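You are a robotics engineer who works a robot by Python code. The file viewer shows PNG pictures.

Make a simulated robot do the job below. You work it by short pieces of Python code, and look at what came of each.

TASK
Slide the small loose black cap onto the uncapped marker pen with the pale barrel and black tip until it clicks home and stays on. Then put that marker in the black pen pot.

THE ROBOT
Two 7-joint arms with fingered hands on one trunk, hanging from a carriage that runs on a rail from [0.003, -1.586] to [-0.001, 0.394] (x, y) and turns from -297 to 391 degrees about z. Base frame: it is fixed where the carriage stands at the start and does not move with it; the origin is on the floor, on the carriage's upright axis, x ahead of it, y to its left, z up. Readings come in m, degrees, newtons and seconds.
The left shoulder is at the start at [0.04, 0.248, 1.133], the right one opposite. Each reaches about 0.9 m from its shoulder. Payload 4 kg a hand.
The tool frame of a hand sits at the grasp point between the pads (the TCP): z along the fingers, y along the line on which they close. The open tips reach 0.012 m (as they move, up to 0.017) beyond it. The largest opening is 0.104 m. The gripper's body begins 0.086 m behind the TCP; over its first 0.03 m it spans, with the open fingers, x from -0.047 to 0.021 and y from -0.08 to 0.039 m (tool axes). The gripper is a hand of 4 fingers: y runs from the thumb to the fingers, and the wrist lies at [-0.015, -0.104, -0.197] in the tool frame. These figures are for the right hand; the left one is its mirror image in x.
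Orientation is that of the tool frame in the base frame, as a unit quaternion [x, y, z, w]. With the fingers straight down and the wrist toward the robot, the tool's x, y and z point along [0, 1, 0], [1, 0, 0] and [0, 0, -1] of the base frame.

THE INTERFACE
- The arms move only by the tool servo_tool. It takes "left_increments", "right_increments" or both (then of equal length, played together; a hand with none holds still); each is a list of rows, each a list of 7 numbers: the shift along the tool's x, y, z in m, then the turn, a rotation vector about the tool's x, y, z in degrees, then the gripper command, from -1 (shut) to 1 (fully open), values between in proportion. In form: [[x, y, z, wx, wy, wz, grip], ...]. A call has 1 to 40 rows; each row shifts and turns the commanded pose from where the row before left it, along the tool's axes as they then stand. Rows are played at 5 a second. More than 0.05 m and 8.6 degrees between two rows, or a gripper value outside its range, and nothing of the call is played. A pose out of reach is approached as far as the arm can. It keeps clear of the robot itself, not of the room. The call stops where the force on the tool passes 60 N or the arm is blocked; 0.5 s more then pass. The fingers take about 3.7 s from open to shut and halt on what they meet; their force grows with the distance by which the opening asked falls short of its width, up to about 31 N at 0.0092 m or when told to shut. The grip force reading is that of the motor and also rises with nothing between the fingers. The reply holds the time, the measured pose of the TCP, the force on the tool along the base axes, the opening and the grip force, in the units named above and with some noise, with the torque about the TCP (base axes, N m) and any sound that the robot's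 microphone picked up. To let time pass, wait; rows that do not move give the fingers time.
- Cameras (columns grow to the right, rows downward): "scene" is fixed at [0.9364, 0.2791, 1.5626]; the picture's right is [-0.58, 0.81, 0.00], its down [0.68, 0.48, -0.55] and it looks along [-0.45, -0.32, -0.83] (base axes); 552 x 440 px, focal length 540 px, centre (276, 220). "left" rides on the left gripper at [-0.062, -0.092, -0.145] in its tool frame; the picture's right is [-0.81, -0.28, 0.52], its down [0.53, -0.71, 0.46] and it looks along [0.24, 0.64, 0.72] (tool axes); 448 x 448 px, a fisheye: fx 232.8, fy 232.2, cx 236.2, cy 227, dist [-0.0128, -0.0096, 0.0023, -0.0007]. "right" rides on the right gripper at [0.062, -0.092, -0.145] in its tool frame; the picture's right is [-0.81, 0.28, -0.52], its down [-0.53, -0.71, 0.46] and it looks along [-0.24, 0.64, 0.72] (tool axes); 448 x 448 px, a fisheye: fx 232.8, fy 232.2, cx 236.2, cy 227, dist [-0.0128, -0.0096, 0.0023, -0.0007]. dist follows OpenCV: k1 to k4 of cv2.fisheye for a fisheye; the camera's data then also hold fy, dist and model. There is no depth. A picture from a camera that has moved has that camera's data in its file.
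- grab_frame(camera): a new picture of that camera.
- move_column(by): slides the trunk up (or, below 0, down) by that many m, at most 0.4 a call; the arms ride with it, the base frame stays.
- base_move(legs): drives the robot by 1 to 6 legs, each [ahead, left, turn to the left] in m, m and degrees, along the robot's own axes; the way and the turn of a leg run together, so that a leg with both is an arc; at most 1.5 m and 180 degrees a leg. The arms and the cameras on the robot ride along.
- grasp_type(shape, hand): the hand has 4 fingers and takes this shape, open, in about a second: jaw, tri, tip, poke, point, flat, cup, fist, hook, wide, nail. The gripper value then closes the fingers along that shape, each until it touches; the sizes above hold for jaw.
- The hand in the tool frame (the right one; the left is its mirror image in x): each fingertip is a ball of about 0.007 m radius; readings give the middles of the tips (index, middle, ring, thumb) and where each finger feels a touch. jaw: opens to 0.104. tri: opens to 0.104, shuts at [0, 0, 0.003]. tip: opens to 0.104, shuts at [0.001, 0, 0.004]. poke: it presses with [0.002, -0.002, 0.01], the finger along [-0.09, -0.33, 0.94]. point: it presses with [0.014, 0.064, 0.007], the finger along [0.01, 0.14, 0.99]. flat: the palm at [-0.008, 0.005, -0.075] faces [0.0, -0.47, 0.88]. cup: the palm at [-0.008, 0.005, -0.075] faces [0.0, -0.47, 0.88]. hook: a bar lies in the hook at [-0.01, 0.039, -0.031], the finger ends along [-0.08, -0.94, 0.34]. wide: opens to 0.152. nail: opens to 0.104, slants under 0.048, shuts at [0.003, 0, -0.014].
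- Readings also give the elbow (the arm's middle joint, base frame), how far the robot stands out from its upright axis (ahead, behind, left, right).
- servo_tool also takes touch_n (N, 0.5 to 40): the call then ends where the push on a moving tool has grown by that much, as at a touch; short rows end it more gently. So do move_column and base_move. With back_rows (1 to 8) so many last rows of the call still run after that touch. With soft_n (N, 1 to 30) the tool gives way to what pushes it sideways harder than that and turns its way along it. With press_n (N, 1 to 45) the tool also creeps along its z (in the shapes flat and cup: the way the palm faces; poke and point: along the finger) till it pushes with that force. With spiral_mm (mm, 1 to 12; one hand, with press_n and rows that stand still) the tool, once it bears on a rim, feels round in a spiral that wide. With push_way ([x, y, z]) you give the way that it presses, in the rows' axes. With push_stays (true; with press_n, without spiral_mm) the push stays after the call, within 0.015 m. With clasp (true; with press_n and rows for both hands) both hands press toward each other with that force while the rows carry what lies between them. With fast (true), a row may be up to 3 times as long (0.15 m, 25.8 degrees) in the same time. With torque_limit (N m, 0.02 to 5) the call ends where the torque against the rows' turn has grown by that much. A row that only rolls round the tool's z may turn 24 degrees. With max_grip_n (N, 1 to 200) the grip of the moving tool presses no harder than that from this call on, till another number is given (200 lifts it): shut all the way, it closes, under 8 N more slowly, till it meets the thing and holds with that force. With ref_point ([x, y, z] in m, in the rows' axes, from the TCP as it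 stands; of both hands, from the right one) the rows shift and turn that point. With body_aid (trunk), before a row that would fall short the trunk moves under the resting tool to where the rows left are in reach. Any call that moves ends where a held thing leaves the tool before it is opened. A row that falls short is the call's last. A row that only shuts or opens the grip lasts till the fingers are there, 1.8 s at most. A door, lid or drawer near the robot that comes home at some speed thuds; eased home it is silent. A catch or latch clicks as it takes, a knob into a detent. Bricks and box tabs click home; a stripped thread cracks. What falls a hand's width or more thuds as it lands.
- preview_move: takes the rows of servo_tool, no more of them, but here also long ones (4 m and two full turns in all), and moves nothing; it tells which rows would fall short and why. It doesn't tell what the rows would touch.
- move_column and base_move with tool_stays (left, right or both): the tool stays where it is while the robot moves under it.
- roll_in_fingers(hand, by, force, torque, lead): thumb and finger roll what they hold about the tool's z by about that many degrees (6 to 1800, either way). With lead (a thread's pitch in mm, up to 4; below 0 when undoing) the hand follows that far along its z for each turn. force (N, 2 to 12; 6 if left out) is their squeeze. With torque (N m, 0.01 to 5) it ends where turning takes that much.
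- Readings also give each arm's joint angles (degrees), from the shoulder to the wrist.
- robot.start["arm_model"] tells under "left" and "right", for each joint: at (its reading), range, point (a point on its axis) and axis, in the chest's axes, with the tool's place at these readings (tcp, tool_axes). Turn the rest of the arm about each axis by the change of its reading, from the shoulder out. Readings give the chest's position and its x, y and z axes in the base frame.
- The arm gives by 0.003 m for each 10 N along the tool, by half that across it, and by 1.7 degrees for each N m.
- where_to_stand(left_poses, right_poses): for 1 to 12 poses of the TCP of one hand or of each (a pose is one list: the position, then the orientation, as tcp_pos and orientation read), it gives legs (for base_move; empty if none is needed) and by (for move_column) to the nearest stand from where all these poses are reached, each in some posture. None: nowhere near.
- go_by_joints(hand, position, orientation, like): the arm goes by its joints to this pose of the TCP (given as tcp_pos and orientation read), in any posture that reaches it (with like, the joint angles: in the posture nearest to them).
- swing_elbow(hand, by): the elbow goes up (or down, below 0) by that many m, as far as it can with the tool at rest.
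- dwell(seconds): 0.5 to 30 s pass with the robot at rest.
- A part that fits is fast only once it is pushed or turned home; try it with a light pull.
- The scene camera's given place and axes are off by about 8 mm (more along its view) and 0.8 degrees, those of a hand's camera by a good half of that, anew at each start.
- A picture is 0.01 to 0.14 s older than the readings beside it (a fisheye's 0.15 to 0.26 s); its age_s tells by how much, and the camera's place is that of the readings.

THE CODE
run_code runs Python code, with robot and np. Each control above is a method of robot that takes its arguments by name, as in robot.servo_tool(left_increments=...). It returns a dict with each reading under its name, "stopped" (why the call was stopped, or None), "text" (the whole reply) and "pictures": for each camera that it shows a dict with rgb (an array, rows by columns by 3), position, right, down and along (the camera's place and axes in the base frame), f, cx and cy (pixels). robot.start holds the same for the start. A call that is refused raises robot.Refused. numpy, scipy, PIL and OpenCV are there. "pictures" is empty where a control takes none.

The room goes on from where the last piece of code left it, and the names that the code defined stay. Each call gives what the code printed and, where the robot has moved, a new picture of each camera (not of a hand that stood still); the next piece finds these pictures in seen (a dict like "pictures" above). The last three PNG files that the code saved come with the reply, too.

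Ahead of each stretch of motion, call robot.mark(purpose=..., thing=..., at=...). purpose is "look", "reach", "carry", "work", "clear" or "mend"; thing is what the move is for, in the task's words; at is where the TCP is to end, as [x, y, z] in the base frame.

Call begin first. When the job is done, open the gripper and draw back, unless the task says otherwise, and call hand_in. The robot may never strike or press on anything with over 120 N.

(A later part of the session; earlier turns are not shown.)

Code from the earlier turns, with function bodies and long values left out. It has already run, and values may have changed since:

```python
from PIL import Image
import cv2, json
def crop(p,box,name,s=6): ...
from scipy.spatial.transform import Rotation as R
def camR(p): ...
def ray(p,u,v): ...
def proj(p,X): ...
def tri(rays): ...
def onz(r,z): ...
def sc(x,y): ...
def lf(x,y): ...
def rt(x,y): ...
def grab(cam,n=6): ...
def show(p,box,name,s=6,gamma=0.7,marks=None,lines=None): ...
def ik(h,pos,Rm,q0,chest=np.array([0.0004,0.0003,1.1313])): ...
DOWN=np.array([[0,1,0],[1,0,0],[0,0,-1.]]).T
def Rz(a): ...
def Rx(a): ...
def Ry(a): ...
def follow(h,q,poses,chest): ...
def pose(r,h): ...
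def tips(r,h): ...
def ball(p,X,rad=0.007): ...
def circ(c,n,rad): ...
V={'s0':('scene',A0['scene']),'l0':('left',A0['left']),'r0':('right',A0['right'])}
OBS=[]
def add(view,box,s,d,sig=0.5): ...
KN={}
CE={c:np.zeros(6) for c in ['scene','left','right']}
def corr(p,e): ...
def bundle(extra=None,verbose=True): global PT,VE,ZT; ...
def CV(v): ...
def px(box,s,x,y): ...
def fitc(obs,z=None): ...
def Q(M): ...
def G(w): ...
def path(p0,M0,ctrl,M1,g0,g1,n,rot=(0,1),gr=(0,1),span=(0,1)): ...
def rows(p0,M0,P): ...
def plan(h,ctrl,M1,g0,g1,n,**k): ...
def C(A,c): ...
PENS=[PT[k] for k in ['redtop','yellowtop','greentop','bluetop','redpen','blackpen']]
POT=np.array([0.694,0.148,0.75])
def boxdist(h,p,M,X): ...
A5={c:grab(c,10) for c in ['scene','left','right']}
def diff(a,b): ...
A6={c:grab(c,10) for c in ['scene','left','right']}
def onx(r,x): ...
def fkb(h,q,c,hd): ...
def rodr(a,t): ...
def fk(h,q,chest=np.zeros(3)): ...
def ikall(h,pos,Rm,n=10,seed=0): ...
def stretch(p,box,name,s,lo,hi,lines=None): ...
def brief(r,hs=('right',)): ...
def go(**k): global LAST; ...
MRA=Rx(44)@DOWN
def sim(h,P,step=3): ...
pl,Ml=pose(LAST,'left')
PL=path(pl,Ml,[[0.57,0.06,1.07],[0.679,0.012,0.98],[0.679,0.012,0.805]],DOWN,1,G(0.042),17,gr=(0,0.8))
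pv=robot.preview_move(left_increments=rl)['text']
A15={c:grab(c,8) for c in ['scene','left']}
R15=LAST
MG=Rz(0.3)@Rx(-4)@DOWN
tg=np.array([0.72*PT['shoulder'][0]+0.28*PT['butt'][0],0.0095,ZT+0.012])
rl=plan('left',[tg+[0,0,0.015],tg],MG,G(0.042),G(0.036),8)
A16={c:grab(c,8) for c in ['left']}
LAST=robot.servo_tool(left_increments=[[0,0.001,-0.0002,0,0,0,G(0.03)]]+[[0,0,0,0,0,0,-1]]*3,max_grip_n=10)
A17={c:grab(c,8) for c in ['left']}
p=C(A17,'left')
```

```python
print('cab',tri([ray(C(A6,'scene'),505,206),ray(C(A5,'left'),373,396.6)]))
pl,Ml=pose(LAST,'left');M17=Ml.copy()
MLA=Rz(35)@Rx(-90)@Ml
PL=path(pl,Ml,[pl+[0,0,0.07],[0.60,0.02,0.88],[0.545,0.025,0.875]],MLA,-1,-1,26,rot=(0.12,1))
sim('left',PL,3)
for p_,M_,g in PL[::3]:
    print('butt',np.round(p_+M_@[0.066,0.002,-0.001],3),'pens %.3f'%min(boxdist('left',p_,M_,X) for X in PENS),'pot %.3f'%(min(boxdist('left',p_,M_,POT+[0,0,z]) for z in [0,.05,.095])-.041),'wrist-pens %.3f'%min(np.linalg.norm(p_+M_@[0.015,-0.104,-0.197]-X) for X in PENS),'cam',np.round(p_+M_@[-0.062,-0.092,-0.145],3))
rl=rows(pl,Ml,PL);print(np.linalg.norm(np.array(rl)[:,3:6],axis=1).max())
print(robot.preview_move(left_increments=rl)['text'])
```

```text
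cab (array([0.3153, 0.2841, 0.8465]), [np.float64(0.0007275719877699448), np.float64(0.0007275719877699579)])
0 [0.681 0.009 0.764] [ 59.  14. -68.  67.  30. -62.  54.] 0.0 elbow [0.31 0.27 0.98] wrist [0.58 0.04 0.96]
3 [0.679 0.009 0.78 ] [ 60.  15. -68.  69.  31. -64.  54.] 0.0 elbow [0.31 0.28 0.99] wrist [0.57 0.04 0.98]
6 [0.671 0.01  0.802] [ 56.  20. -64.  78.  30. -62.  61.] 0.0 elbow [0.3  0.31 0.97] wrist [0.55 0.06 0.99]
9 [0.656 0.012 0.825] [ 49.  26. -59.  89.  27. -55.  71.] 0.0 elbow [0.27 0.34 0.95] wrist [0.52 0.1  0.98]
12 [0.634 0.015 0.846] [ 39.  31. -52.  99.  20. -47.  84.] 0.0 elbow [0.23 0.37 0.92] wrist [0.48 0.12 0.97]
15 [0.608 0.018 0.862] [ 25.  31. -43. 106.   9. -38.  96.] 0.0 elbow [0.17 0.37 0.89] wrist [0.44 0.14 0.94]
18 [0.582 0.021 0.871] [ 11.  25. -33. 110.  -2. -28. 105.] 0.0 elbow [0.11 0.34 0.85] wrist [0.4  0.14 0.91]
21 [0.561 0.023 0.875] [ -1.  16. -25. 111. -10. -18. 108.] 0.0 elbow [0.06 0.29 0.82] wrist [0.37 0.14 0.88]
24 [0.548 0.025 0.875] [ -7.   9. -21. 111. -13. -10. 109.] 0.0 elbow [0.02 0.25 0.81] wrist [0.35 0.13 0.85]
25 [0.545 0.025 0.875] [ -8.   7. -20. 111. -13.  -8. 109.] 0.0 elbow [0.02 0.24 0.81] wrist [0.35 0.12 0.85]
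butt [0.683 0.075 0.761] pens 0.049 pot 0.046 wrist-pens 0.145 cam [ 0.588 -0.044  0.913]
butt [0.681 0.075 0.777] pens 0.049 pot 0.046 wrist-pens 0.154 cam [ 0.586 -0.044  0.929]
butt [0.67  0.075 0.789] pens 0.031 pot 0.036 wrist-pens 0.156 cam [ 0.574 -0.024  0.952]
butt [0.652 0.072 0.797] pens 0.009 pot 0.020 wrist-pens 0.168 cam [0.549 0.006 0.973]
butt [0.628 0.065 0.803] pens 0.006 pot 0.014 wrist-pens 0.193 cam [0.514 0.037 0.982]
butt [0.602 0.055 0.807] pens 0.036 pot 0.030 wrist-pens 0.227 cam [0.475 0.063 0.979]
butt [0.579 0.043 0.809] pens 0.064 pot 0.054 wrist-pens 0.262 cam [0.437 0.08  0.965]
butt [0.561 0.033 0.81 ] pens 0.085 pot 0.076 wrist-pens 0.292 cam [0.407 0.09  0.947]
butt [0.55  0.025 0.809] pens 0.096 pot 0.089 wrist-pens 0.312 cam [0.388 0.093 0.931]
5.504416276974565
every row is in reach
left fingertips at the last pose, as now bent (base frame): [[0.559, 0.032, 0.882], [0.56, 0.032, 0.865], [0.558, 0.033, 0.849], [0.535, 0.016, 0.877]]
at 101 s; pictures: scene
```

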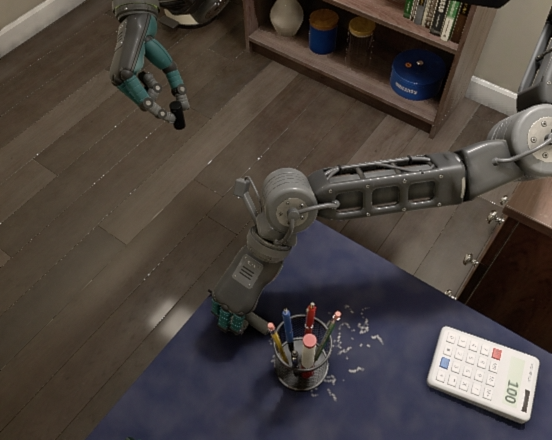

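```python
robot.mark(purpose="carry",thing="uncapped marker pen",at=[0.545,0.02,0.816])
LAST=robot.move_column(by=0.16);brief(LAST,('left','right'))
A18={c:grab(c,8) for c in ['scene','left','right']}; R18=LAST
pl,Ml=pose(LAST,'left');pr,Mr=pose(LAST,'right')
n=24
PL=path(pl,Ml,[[0.57,0.0,0.92],[0.545,0.02,0.90],[0.545,0.02,0.84]],MLA,-1,-1,n,rot=(0.1,1))
PR=path(pr,Mr,[[0.55,-0.12,1.05],[0.543,0.0,0.975]],MRA,-1,-1,n,span=(0.25,1))
sim('left',PL,3)
for (p_,M_,g),(p2,M2,g2) in zip(PL[::2],PR[::2]):
    cl=p_+M_@[-0.062,-0.092,-0.145]
    print('butt',np.round(p_+M_@[0.066,0.002,-0.001],3),'pens %.3f'%min(boxdist('left',p_,M_,X) for X in PENS),'pot %.3f'%(min(boxdist('left',p_,M_,POT+[0,0,z]) for z in [0,.05,.095])-.041),'camL-R %.3f'%boxdist('right',p2,M2,cl),'tip-tcpR %.3f'%np.linalg.norm(p_+M_@[-0.057,0,0.006]-p2))
rl=rows(pl,Ml,PL);rr=rows(pr,Mr,PR)
print(robot.preview_move(left_increments=rl,right_increments=rr)['text'])
show(C(A18,'left'),(160,190,330,330),'b.png',6,gamma=0.5)
```

```text
clock: 103.7
left_tcp_pos: [0.6786, 0.0099, 0.9196]
left_orientation: [0.706, 0.708, -0.022, 0.023]
left_wrist_force: [-0.1, 0.0, -0.1]
left_torque: [0.01, 0.02, 0.02]
left_width: 0.02
left_grip_force: 9.5
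left_fingertips: [[-0.006, 0.0159, 0.0035], [0.0115, 0.0171, 0.0033], [0.0274, 0.0161, -0.0008], [-0.0004, -0.0124, 0.0022]]
left_touch: [[-0.0068, 0.011, 0.0046], [0.0114, 0.0107, 0.0038], [0.0267, 0.0103, 0.0022], [-0.0015, -0.0068, 0.0034]]
left_joint angles: [58.9, 13.5, -69.1, 66.4, 30.6, -61.7, 54.6]
left_elbow: [0.3123, 0.2673, 1.1434]
right_tcp_pos: [0.5619, -0.1755, 1.1565]
right_orientation: [0.657, 0.654, 0.263, -0.266]
right_wrist_force: [-0.1, -0.6, 0.0]
right_torque: [0.03, 0.04, 0.01]
right_width: 0.0174
right_grip_force: 4.8
right_fingertips: [[0.0015, 0.0138, 0.0035], [-0.0072, -0.0023, -0.0569], [-0.0245, -0.0045, -0.0634], [-0.0005, -0.0144, 0.0023]]
right_touch: [[0.0002, 0.008, 0.0036], -, -, [0.0009, -0.0093, 0.0038]]
right_joint angles: [28.0, 30.4, -8.8, 115.7, 55.9, -79.6, 48.5]
right_elbow: [0.211, -0.4378, 1.0656]
trunk travel left (down, up): [-0.581, 0.182]
robot x, y, heading: [-0.0012, -0.0345, 1.6]
stands out: [0.737, 0.094, 0.377, 0.484]
chest position: [-0.0002, -0.0335, 1.2987]
0 [0.673 0.009 0.92 ] [ 58.  14. -69.  69.  30. -62.  56.] 0.0 elbow [0.31 0.28 1.14] wrist [0.57 0.04 1.12]
3 [0.647 0.008 0.919] [ 56.  18. -70.  76.  28. -65.  59.] 0.0 elbow [0.3  0.29 1.13] wrist [0.54 0.04 1.11]
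6 [0.615 0.007 0.916] [ 48.  25. -66.  89.  22. -59.  72.] 0.0 elbow [0.26 0.34 1.1 ] wrist [0.49 0.07 1.09]
9 [0.586 0.009 0.91 ] [ 36.  31. -60.  98.  12. -47.  86.] 0.0 elbow [0.21 0.37 1.07] wrist [0.44 0.1  1.06]
12 [0.565 0.013 0.898] [ 20.  31. -50. 100.  -3. -33. 100.] 0.0 elbow [0.15 0.37 1.03] wrist [0.4  0.13 1.  ]
15 [0.552 0.016 0.882] [  4.  21. -35.  95. -17. -14. 107.] 0.0 elbow [0.07 0.32 0.99] wrist [0.37 0.14 0.94]
18 [0.547 0.019 0.864] [ -4.   7. -22.  86. -20.   5. 106.] 0.0 elbow [0.04 0.25 0.97] wrist [0.36 0.14 0.88]
21 [0.545 0.02  0.847] [ -5.  -1. -15.  76. -17.  20. 103.] 0.0 elbow [0.03 0.2  0.97] wrist [0.35 0.13 0.83]
23 [0.545 0.02  0.84 ] [ -4.  -3. -13.  71. -16.  25. 103.] 0.0 elbow [0.04 0.19 0.97] wrist [0.35 0.12 0.81]
butt [0.675 0.075 0.916] pens 0.058 pot 0.068 camL-R 0.141 tip-tcpR 0.293
butt [0.658 0.074 0.916] pens 0.059 pot 0.068 camL-R 0.140 tip-tcpR 0.287
butt [0.637 0.073 0.91 ] pens 0.060 pot 0.068 camL-R 0.146 tip-tcpR 0.278
butt [0.613 0.071 0.898] pens 0.059 pot 0.067 camL-R 0.156 tip-tcpR 0.262
butt [0.591 0.067 0.884] pens 0.064 pot 0.070 camL-R 0.159 tip-tcpR 0.237
butt [0.573 0.063 0.867] pens 0.068 pot 0.074 camL-R 0.163 tip-tcpR 0.208
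butt [0.559 0.057 0.849] pens 0.072 pot 0.076 camL-R 0.165 tip-tcpR 0.179
butt [0.551 0.05  0.832] pens 0.083 pot 0.079 camL-R 0.164 tip-tcpR 0.151
butt [0.547 0.041 0.815] pens 0.093 pot 0.084 camL-R 0.158 tip-tcpR 0.126
butt [0.545 0.033 0.799] pens 0.099 pot 0.090 camL-R 0.150 tip-tcpR 0.105
butt [0.546 0.026 0.787] pens 0.102 pot 0.092 camL-R 0.144 tip-tcpR 0.090
butt [0.548 0.02  0.777] pens 0.106 pot 0.094 camL-R 0.140 tip-tcpR 0.082
every row is in reach
left fingertips at the last pose, as now bent (base frame): [[0.561, 0.025, 0.847], [0.562, 0.025, 0.83], [0.56, 0.026, 0.814], [0.537, 0.01, 0.842]]
right fingertips at the last pose, as now bent (base frame): [[0.556, 0.003, 0.973], [0.54, -0.046, 1.011], [0.537, -0.063, 1.004], [0.527, 0.001, 0.974]]
at 104 s; pictures: scene, right, left, b.png
```

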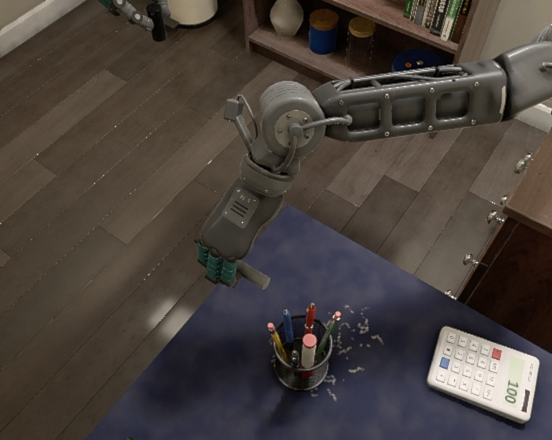

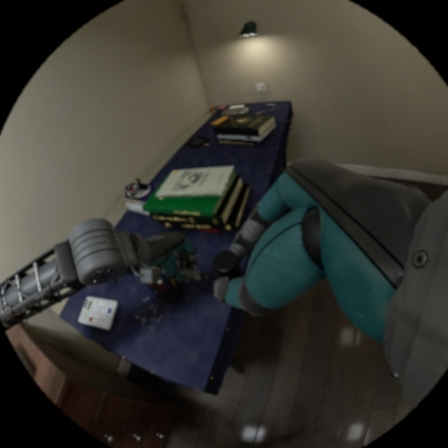

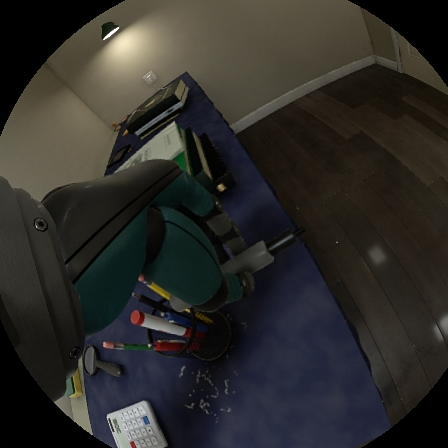

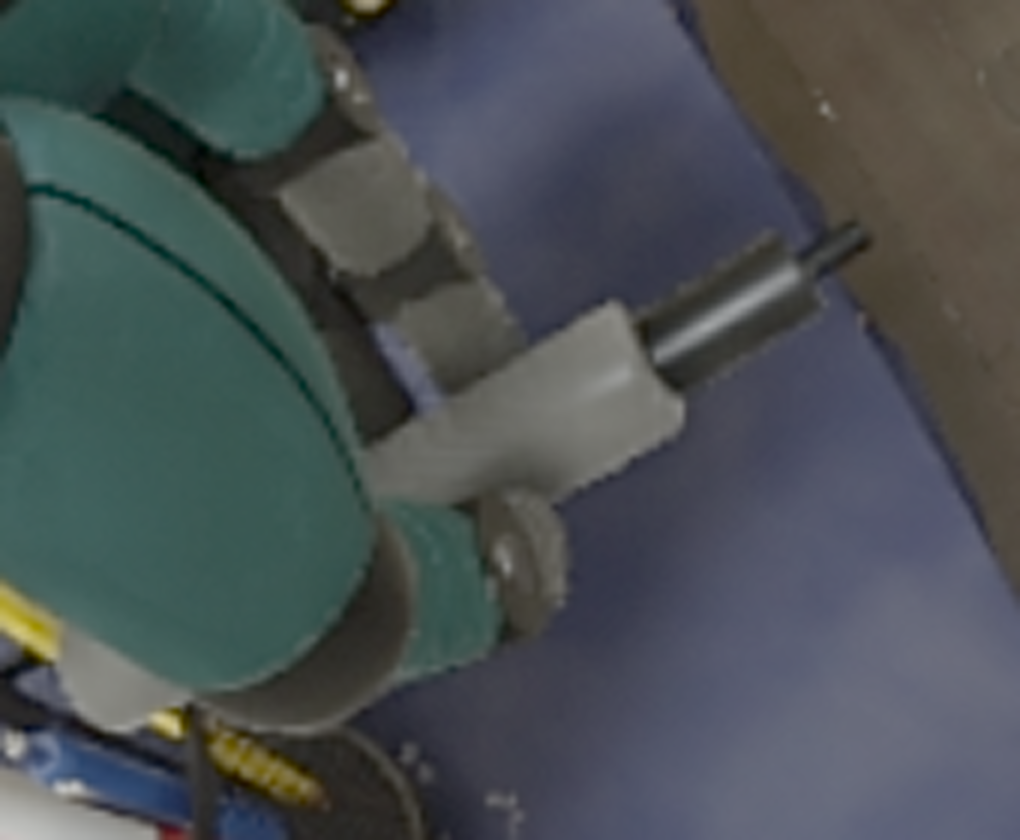

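```python
go(left_increments=rl,right_increments=rr)
A19={c:grab(c,10) for c in ['scene','left','right']}; R19=LAST
p=C(A19,'scene');u,v=proj(p,np.array([0.546,0.015,0.88]))[0].astype(int);bs=(u-55,v-75,u+55,v+65);print(bs)
show(p,bs,'a.png',8,gamma=0.55)
show(A19['left'],(225,130,425,310),'b.png',6,gamma=0.5)
show(A19['right'],(170,230,310,390),'c.png',6,gamma=0.5)
```

```text
clock: 109.7
left_tcp_pos: [0.5451, 0.019, 0.8409]
left_orientation: [0.311, 0.61, -0.334, 0.648]
left_wrist_force: [0.0, 0.3, -0.9]
left_torque: [0.01, 0.01, 0.0]
left_width: 0.0167
left_grip_force: 9.9
left_fingertips: [[-0.0061, 0.0163, 0.0037], [0.012, 0.0157, 0.0043], [0.0274, 0.0161, -0.0008], [-0.0004, -0.0124, 0.0022]]
left_touch: [[-0.0056, 0.0105, 0.0058], [0.0116, 0.0112, 0.0047], [0.0266, 0.0092, 0.0022], [-0.0018, -0.0077, 0.0042]]
left_joint angles: [-4.2, -4.3, -11.8, 71.1, -18.1, 25.4, 104.1]
left_elbow: [0.0405, 0.1841, 0.9743]
right_tcp_pos: [0.5421, 0.0002, 0.976]
right_orientation: [0.657, 0.654, 0.264, -0.266]
right_wrist_force: [0.7, -0.1, 0.3]
right_torque: [-0.02, 0.04, -0.01]
right_width: 0.0176
right_grip_force: 4.9
right_fingertips: [[0.0015, 0.0138, 0.0035], [-0.0072, -0.0023, -0.0569], [-0.0245, -0.0045, -0.0634], [-0.0005, -0.0144, 0.0023]]
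right_touch: [[-0.0003, 0.0083, 0.0034], -, -, [0.0017, -0.0082, 0.0034]]
right_joint angles: [15.8, 13.5, -29.5, 106.2, 27.0, -58.2, 51.3]
right_elbow: [0.1635, -0.3375, 0.9985]
left joints allow a turn about the tool's z of: [50.0, -190.0]
right joints allow a turn about the tool's z of: [130.0, -200.0]
trunk travel left (down, up): [-0.581, 0.182]
robot x, y, heading: [-0.0012, -0.0345, 1.6]
stands out: [0.585, 0.094, 0.309, 0.379]
chest position: [-0.0003, -0.0336, 1.2992]
(np.int64(231), np.int64(135), np.int64(341), np.int64(275))
at 110 s; pictures: scene, right, left, a.png, b.png, c.png
```

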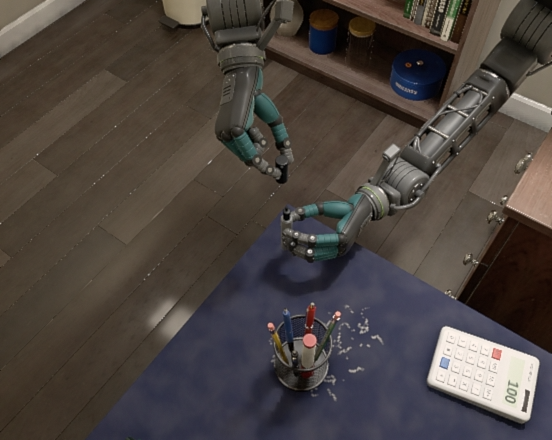

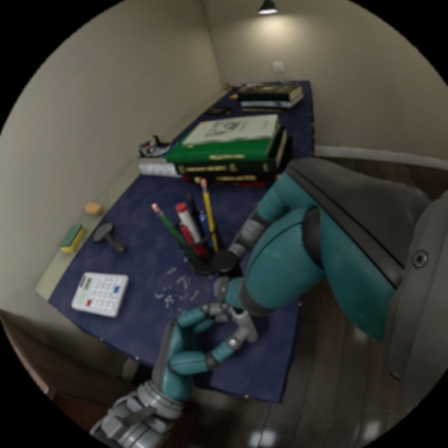

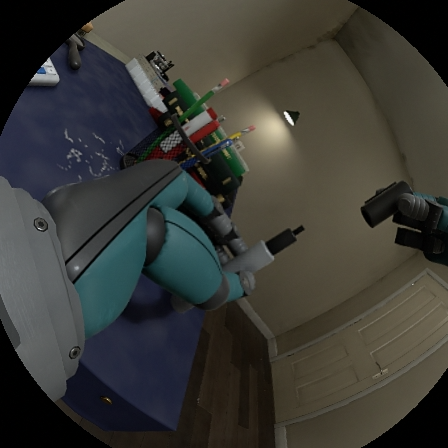

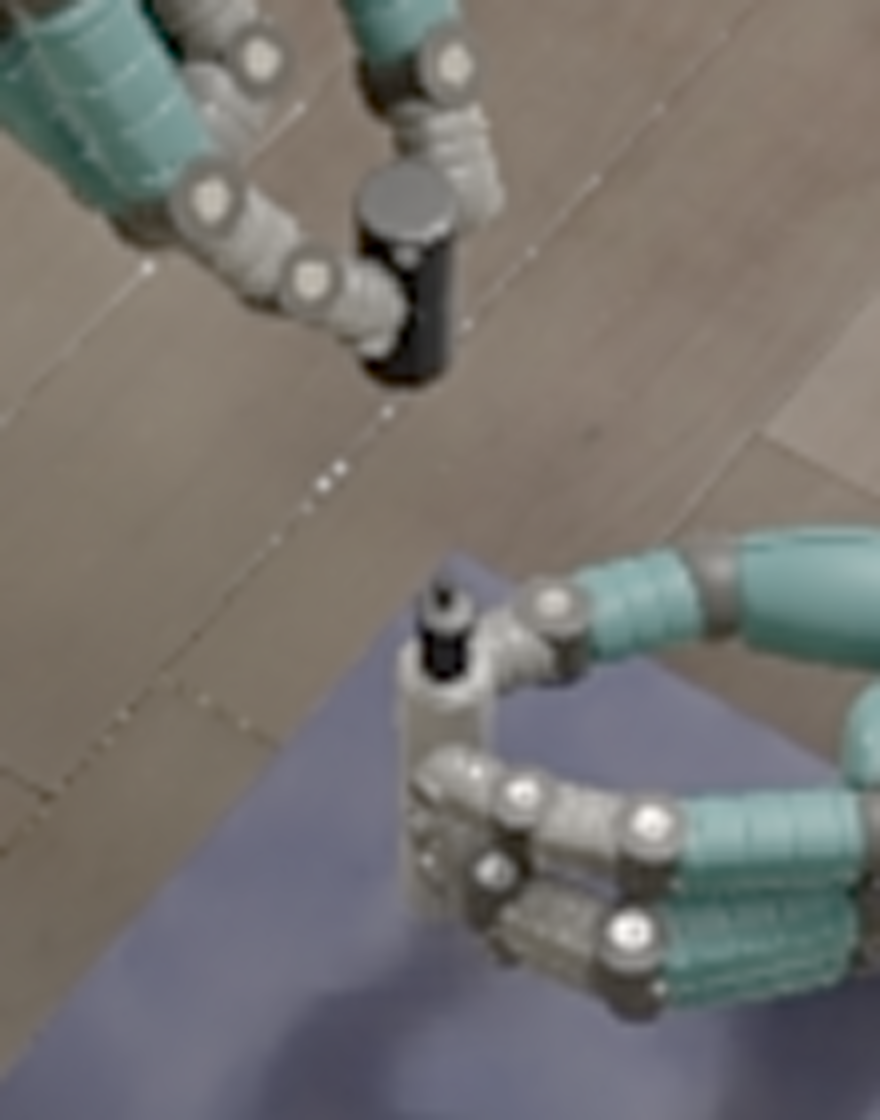

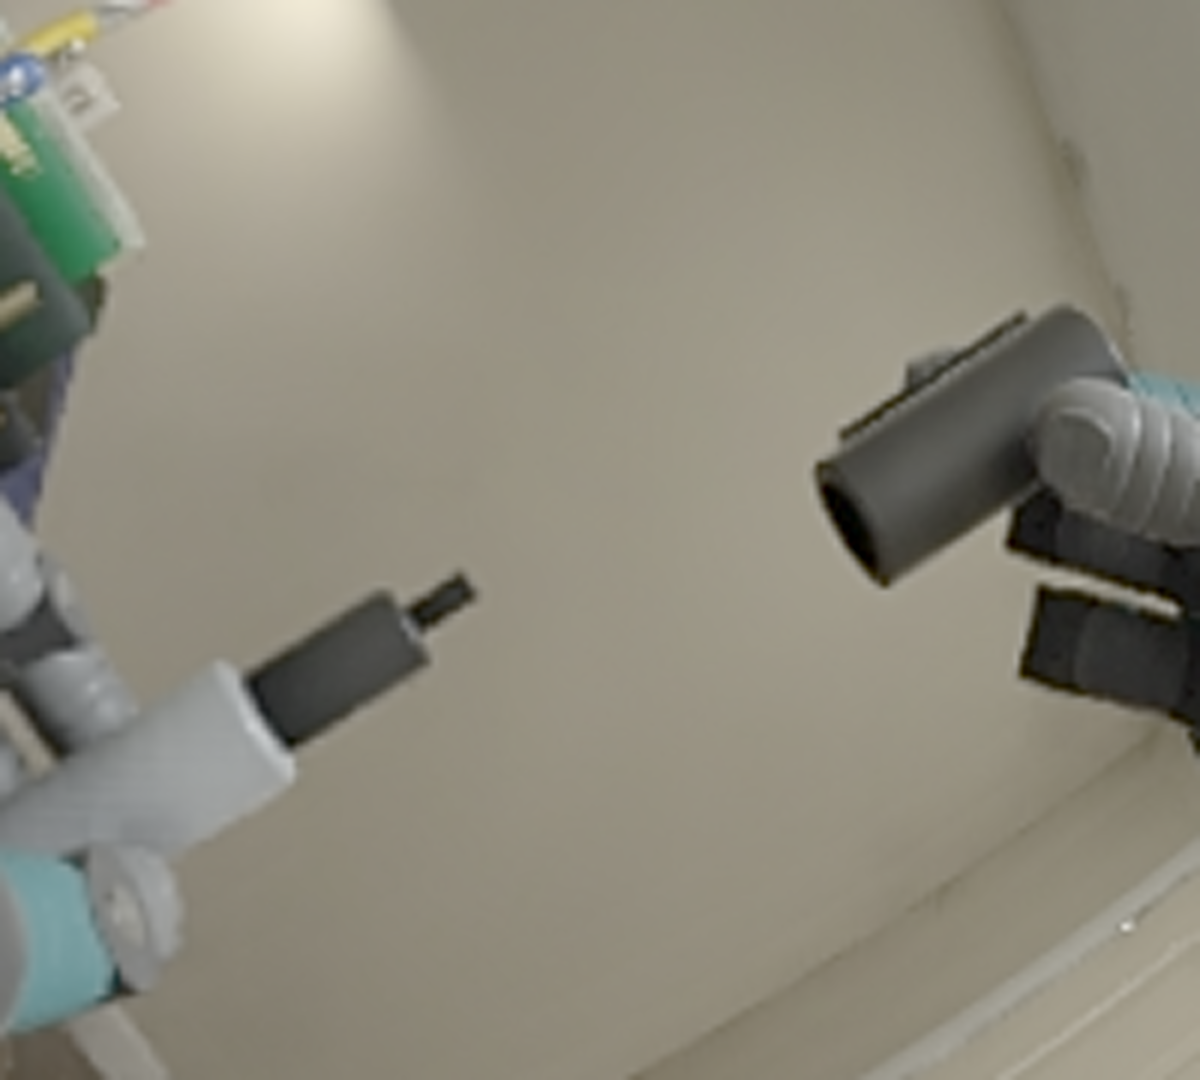

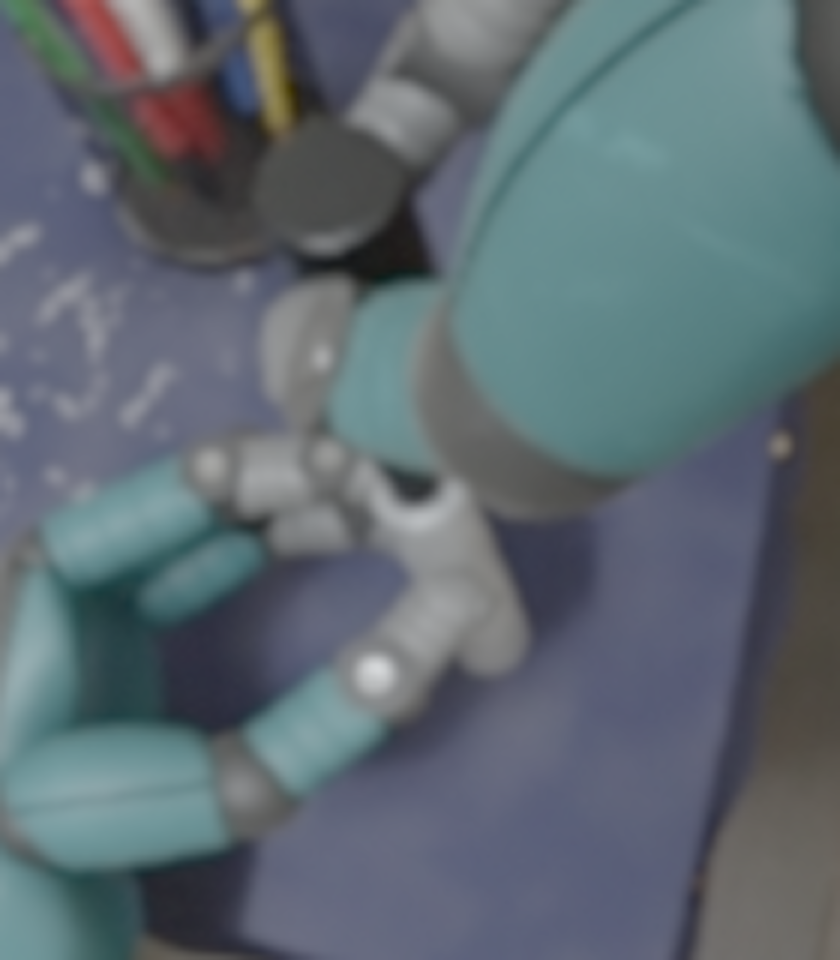

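```python
def rect(p,xy,z0,z1,w=0.025,res=0.000125):
    d=np.array(xy)-p['position'][:2];d/=np.linalg.norm(d);e=np.array([d[1],-d[0],0])
    us=np.arange(-w,w+1e-9,res);zs=np.arange(z1,z0,-res)
    U,Z=np.meshgrid(us,zs);X=np.array([xy[0],xy[1],0])+U[...,None]*e+Z[...,None]*[0,0,1]
    uv=proj(p,X.reshape(-1,3)).reshape(*U.shape,2).astype(np.float32)
    return cv2.remap(np.array(p['rgb'],np.float32),uv[...,0],uv[...,1],cv2.INTER_CUBIC),us,zs,e
def rectshow(A,xy,z0,z1,name,cams=('left','scene','right'),res=0.000125,w=0.025):
    out=[]
    for c in cams:
        im,us,zs,e=rect(C(A,c),xy,z0,z1,w=w,res=res);print(c,'right=',e)
        a=np.ascontiguousarray((np.clip(im/160,0,1)**0.6*255).astype(np.uint8))
        for u in np.arange(-0.02,0.021,0.005):
            x=int(round((u-us[0])/res));a[::12 if abs(u)>1e-6 else 4,x]=(255,255,0)
        for z in np.arange(np.ceil(z0*100)/100,z1,0.01):
            y=int(round((z1-z)/res));cv2.line(a,(0,y),(12,y),(0,255,0));cv2.putText(a,'%.2f'%z,(14,y+4),0,0.4,(0,255,0))
        out.append(a)
    Image.fromarray(np.hstack(out)).save(name)
def edges(p,xy,z,c0,rad,tol=0.002,dz=0.001):
    im,us,zs,e=rect(p,xy,z-dz,z+dz,w=0.035,res=0.00005);g=im.mean(0)
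    gr=np.linalg.norm(np.gradient(cv2.GaussianBlur(g,(1,0),0.1,sigmaY=5),axis=0),axis=1);o=[]
    for s in [-1,1]:
        m=np.abs(us-(c0+s*rad))<tol;o.append(us[m][np.argmax(gr[m])])
    return (o[0]+o[1])/2*1000,(o[1]-o[0])*1000
rectshow(A19,(0.548,0.017),0.77,0.91,'a.png')
rectshow(A19,(0.541,0.003),0.935,1.005,'b.png')
```

```text
left right= [-0.3888 -0.9213  0.    ]
scene right= [-0.5682  0.8229  0.    ]
right right= [ 0.6254 -0.7803  0.    ]
left right= [-0.4714 -0.8819  0.    ]
scene right= [-0.581   0.8139  0.    ]
right right= [ 0.5761 -0.8174  0.    ]
at 110 s; pictures: a.png, b.png
```

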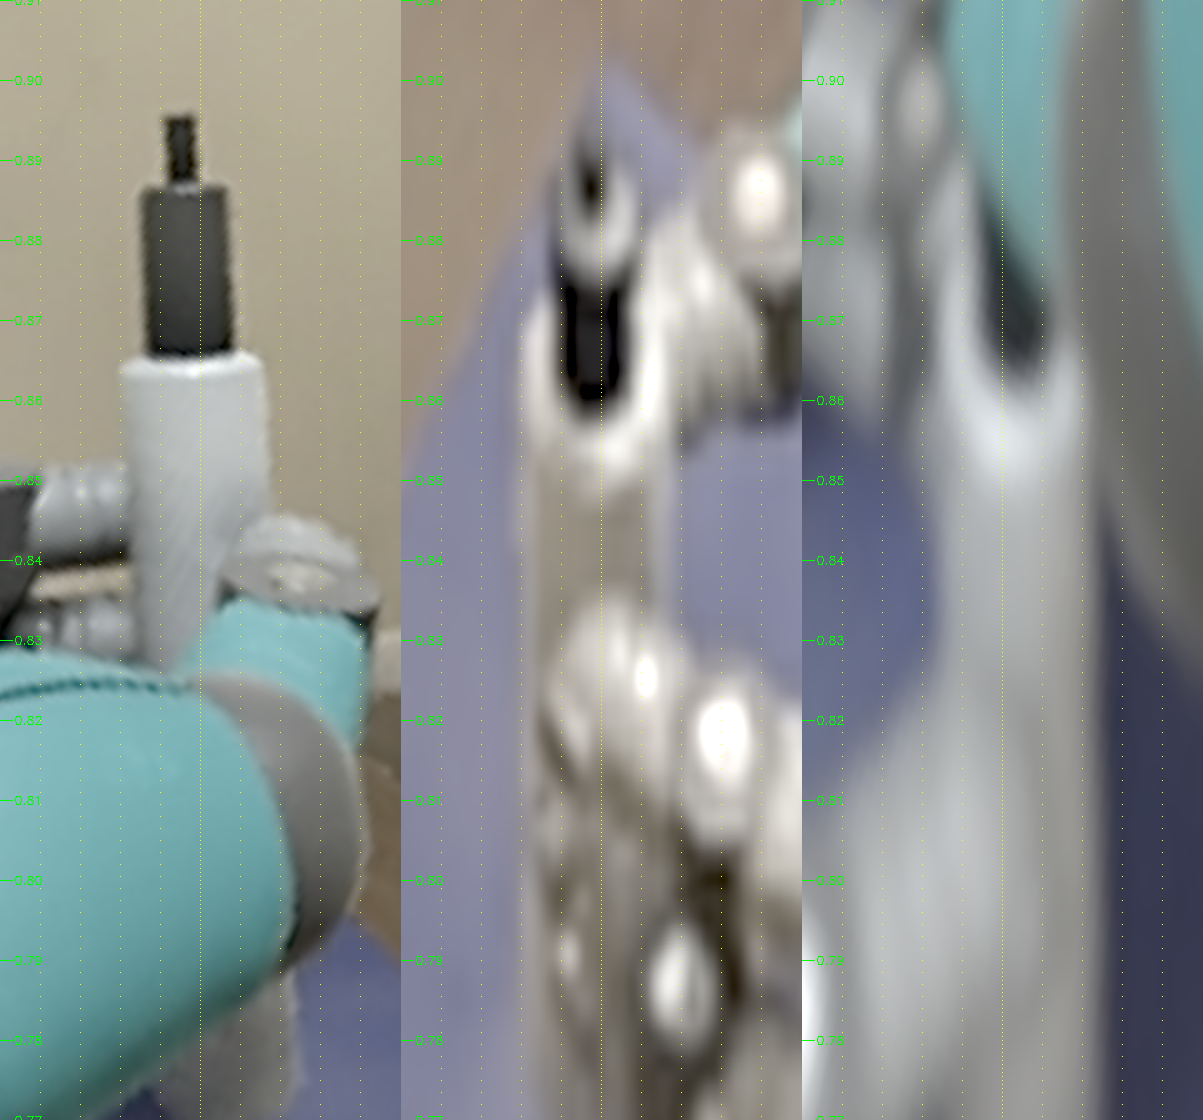

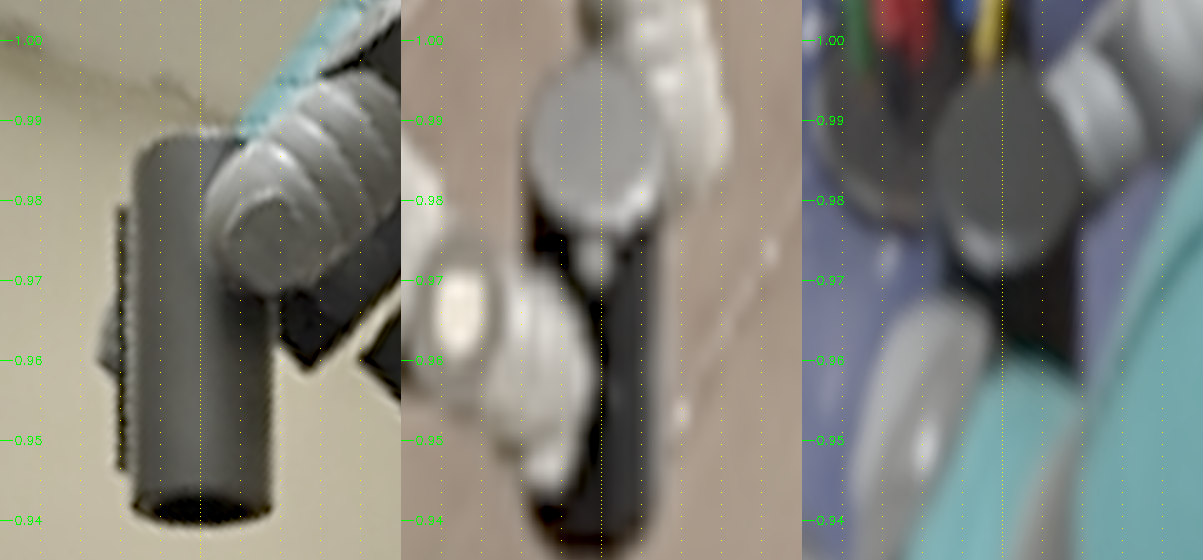

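```python
pl,Ml=pose(LAST,'left');pr,Mr=pose(LAST,'right')
ax=np.array([0.80*0.054,0.60*0.054,1]);ax/=np.linalg.norm(ax)
Rc=R.from_rotvec(np.cross(ax,[0,0,1])).as_matrix()
n=12
PL=path(pl,Ml,[pl+[0,0,-0.027]],Rc@Ml,-1,-1,n,rot=(0,0.7))
PR=path(pr,Mr,[pr+[0.0065,0.0143,-0.03],pr+[0.0065,0.0143,-0.062]],Mr,-1,-1,n,span=(0,0.85))
print([round(b[0][2]-pr[2]+0.9415-(a_[0][2]-pl[2]+0.8955),4) for a_,b in zip(PL,PR)])
robot.mark(purpose="carry",thing="small loose black cap",at=list(map(float,PR[-1][0])))
go(left_increments=rows(pl,Ml,PL),right_increments=rows(pr,Mr,PR),touch_n=2)
A20={c:grab(c,10) for c in ['scene','left','right']}; R20=LAST
XY=(0.5485,0.0165)
rectshow(A20,XY,0.80,0.94,'a.png')
rectshow(A20,XY,0.74,0.88,'b.png')
```

```text
[np.float64(0.044), np.float64(0.0408), np.float64(0.0367), np.float64(0.0319), np.float64(0.0268), np.float64(0.0218), np.float64(0.0171), np.float64(0.0131), np.float64(0.0101), np.float64(0.0086), np.float64(0.0099), np.float64(0.011)]
clock: 113.2
left_tcp_pos: [0.547, 0.0172, 0.8153]
left_orientation: [0.328, 0.599, -0.318, 0.658]
left_wrist_force: [0.2, 0.3, 1.9]
left_torque: [0.0, 0.01, 0.01]
left_width: 0.0162
left_grip_force: 9.8
left_fingertips: [[-0.0045, 0.0159, 0.0031], [0.0104, 0.0167, 0.0046], [0.0274, 0.0161, -0.0008], [0.0, -0.0118, 0.0023]]
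left_touch: [[-0.0055, 0.0112, 0.0053], [0.0111, 0.0116, 0.0047], [0.027, 0.0097, 0.0019], [0.0003, -0.0071, 0.0033]]
left_joint angles: [0.5, -1.0, -17.7, 61.2, -2.6, 32.8, 91.5]
left_elbow: [0.0659, 0.2021, 0.9749]
right_tcp_pos: [0.5485, 0.0129, 0.9138]
right_orientation: [0.657, 0.654, 0.264, -0.266]
right_wrist_force: [-0.4, 0.3, -0.2]
right_torque: [-0.01, 0.0, 0.0]
right_width: 0.0176
right_grip_force: 5.5
right_fingertips: [[0.0015, 0.0138, 0.0035], [-0.0072, -0.0023, -0.0569], [-0.0245, -0.0045, -0.0634], [-0.0005, -0.0144, 0.0023]]
right_touch: [[0.0001, 0.0092, 0.0042], -, -, [0.0009, -0.0088, 0.0024]]
right_joint angles: [15.3, 12.8, -33.0, 97.1, 26.3, -48.4, 50.0]
right_elbow: [0.1577, -0.3325, 0.996]
left joints allow a turn about the tool's z of: [30.0, -180.0]
right joints allow a turn about the tool's z of: [60.0, -30.0]
trunk travel left (down, up): [-0.581, 0.182]
robot x, y, heading: [-0.0012, -0.0345, 1.6]
stands out: [0.592, 0.094, 0.307, 0.377]
chest position: [-0.0002, -0.0335, 1.2984]
left right= [-0.3756 -0.9268  0.    ]
scene right= [-0.5695  0.822   0.    ]
right right= [ 0.5761 -0.8174  0.    ]
left right= [-0.3756 -0.9268  0.    ]
scene right= [-0.5695  0.822   0.    ]
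right right= [ 0.5761 -0.8174  0.    ]
at 113 s; pictures: scene, right, left, a.png, b.png
```

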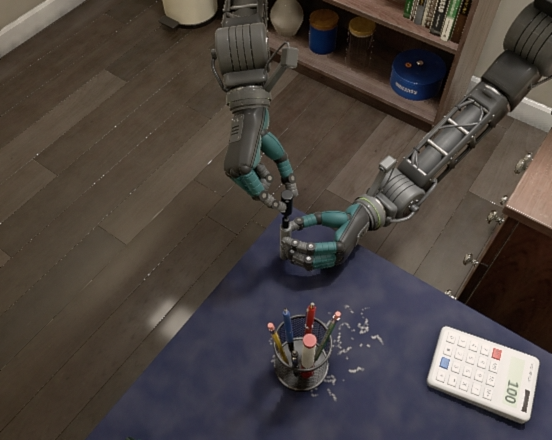

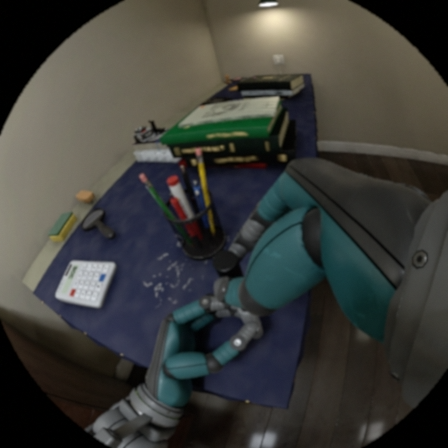

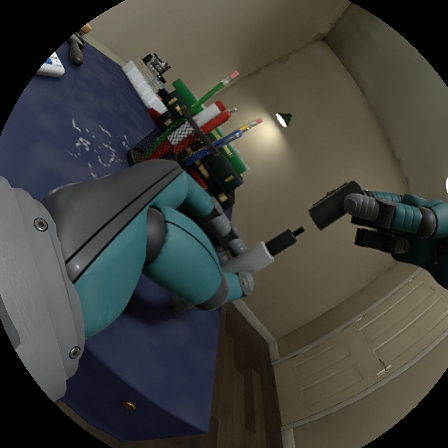

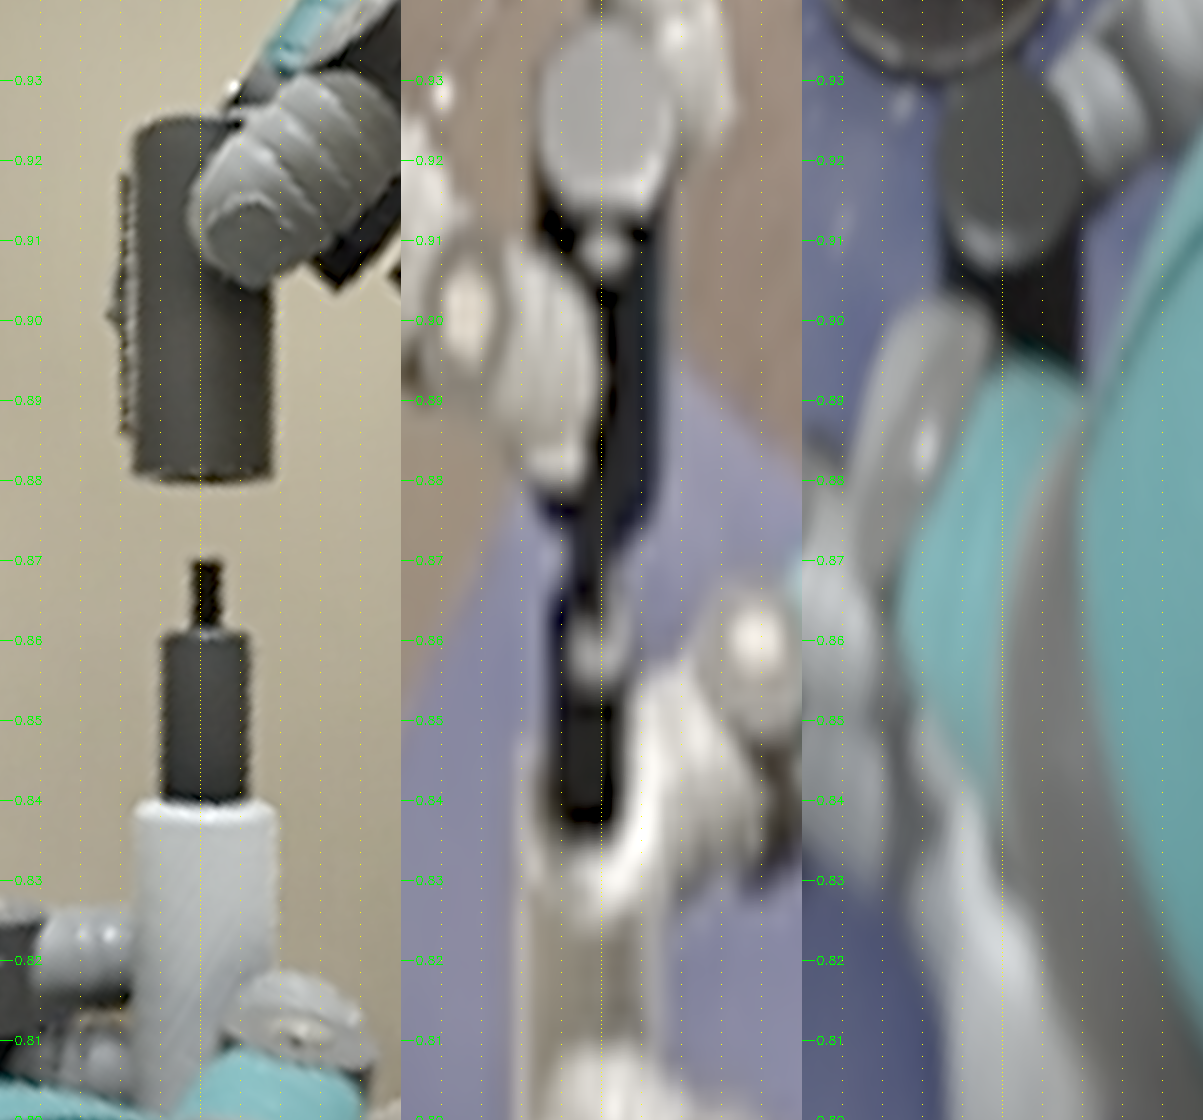

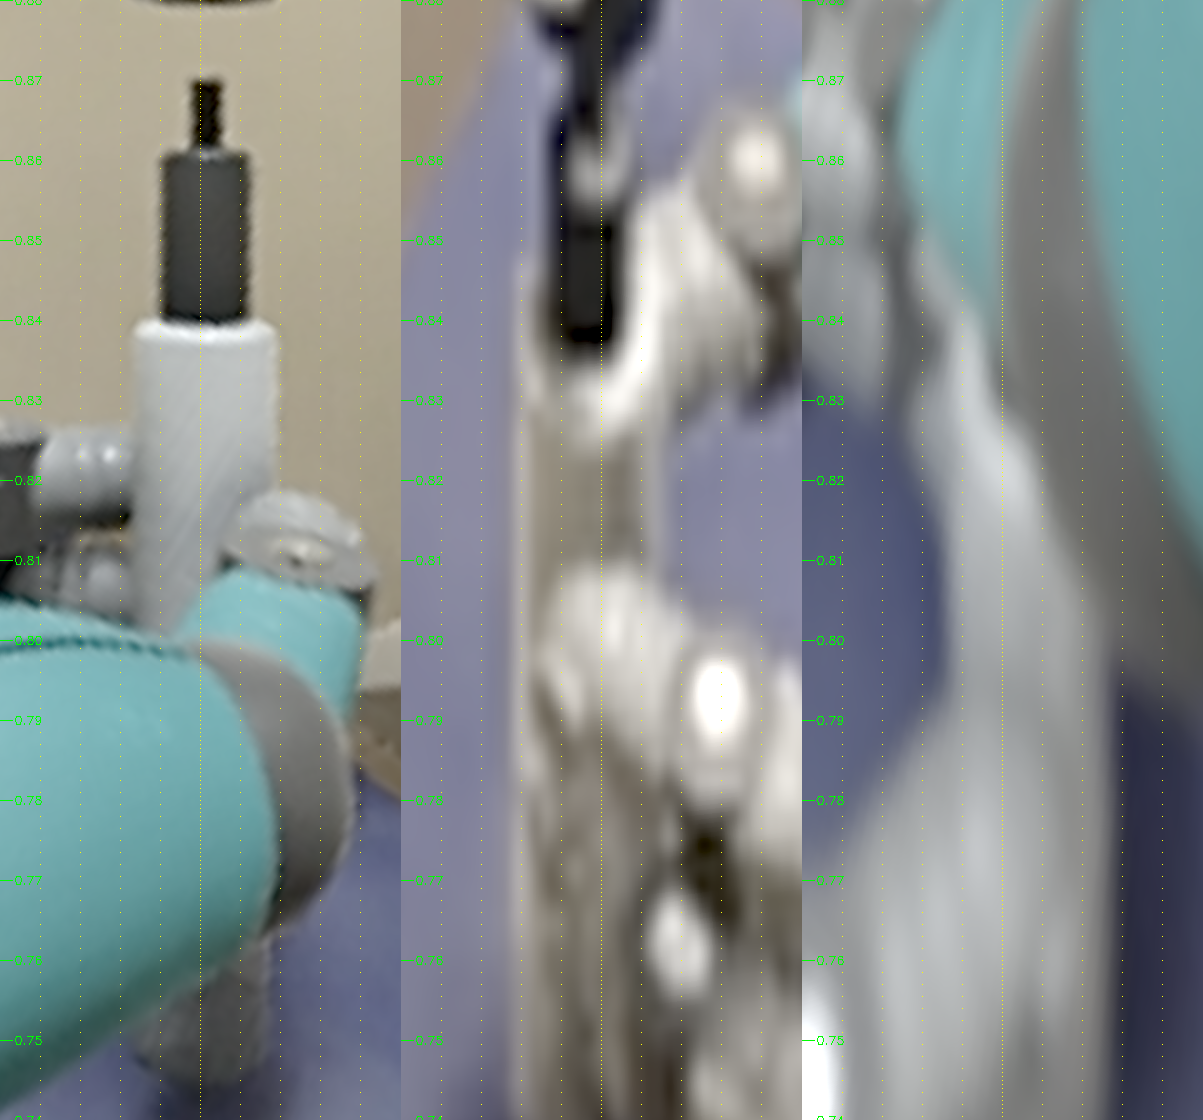

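```python
pL=C(A20,'left');pS=C(A20,'scene')
for z,rad in [(0.921,.0087),(0.883,.0087),(0.866,.0018),(0.857,.0055),(0.845,.0055),(0.833,.009)]: print('L',z,np.round(edges(pL,XY,z,0.0005,rad,tol=0.0012),2))
for z,rad,c0 in [(0.925,.0087,.0005),(0.913,.0087,0),(0.90,.0087,0),(0.89,.0087,0),(0.882,.0087,-.001),(0.876,.0083,-.001),(0.86,.0055,-.001),(0.85,.0055,-.001),(0.843,.0055,-.001),(0.825,.009,-.001),(0.815,.009,-.001)]: 
    c,w=edges(pS,XY,z,c0,rad,tol=0.0018,dz=0.002);print('S',z,round(c,2),round(w,2),'edges',round(c-w/2,2),round(c+w/2,2))
```

```text
L 0.921 [ 0.2 17.5]
L 0.883 [ 0.25 17.6 ]
L 0.866 [0.7 3.9]
L 0.857 [ 0.73 11.35]
L 0.845 [ 0.55 11.4 ]
L 0.833 [ 0.6 18. ]
S 0.925 0.8 16.2 edges -7.3 8.9
S 0.913 0.0 17.0 edges -8.5 8.5
S 0.9 -1.32 17.05 edges -9.85 7.2
S 0.89 0.45 15.9 edges -7.5 8.4
S 0.882 -0.45 15.7 edges -8.3 7.4
S 0.876 -0.52 15.45 edges -8.25 7.2
S 0.86 -1.72 10.45 edges -6.95 3.5
S 0.85 -1.25 11.1 edges -6.8 4.3
S 0.843 -2.6 11.3 edges -8.25 3.05
S 0.825 -1.57 18.75 edges -10.95 7.8
S 0.815 -1.55 18.9 edges -11.0 7.9
at 113 s; pictures: none, as the robot has not moved
```

```python
pr,Mr=pose(LAST,'right')
ax=np.array([-0.927*0.026,0.376*0.026,1]);Rc=R.from_rotvec(np.cross(ax,[0,0,1])).as_matrix()
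off=np.array([-0.001,0.002,-0.0333])
sh=np.array([0.0004,-0.0007,0])+off-Rc@off
robot.mark(purpose="work",thing="small loose black cap",at=list(map(float,pr+sh+[0,0,-0.041])))
dz=np.cumsum([4,4,4,3,2.5,1.5,1.5,1.5,1.5,2,2,2,2,2,1.5,1.5,1.5,1])/1000
P=[(pr+sh*min(1,(i+1)/3)-[0,0,d],R.from_rotvec(R.from_matrix(Rc).as_rotvec()*min(1,(i+1)/3)).as_matrix()@Mr,-1) for i,d in enumerate(dz)]
go(right_increments=rows(pr,Mr,P),touch_n=2)
A21={c:grab(c,8) for c in ['scene','left','right']}; R21=LAST
rectshow(A21,XY,0.80,0.92,'a.png')
```

```text
clock: 117.2
left_tcp_pos: [0.5469, 0.0173, 0.8149]
left_orientation: [0.328, 0.599, -0.317, 0.658]
left_wrist_force: [0.9, 0.9, 1.6]
left_torque: [0.02, -0.02, -0.02]
left_width: 0.0166
left_grip_force: 10.0
left_fingertips: [[-0.0045, 0.0159, 0.0031], [0.0104, 0.0167, 0.0046], [0.0274, 0.0161, -0.0008], [-0.0009, -0.0115, 0.0022]]
left_touch: [[-0.0054, 0.011, 0.0052], [0.0107, 0.0102, 0.0037], [0.0267, 0.0099, 0.0017], [-0.0005, -0.0051, 0.0042]]
left_joint angles: [0.5, -1.0, -17.7, 61.2, -2.6, 32.8, 91.5]
left_elbow: [0.0659, 0.2021, 0.9749]
right_tcp_pos: [0.5498, 0.0116, 0.8731]
right_orientation: [0.658, 0.651, 0.261, -0.274]
right_wrist_force: [0.2, 0.1, 0.7]
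right_torque: [-0.02, 0.02, 0.01]
right_width: 0.0176
right_grip_force: 5.0
right_fingertips: [[0.0015, 0.0138, 0.0035], [-0.0072, -0.0023, -0.0569], [-0.0245, -0.0045, -0.0634], [-0.0005, -0.0144, 0.0023]]
right_touch: [[0.0003, 0.0087, 0.0039], -, -, [0.0008, -0.0099, 0.0031]]
right_joint angles: [14.7, 12.4, -33.7, 91.3, 28.3, -43.1, 47.4]
right_elbow: [0.1572, -0.3303, 0.9959]
right joints allow a turn about the tool's z of: [60.0, -20.0]
trunk travel left (down, up): [-0.581, 0.182]
robot x, y, heading: [-0.0012, -0.0345, 1.6]
stands out: [0.594, 0.094, 0.307, 0.376]
chest position: [-0.0002, -0.0335, 1.2984]
left right= [-0.3754 -0.9269  0.    ]
scene right= [-0.5695  0.822   0.    ]
right right= [ 0.6065 -0.7951  0.    ]
at 117 s; pictures: scene, right, a.png
```

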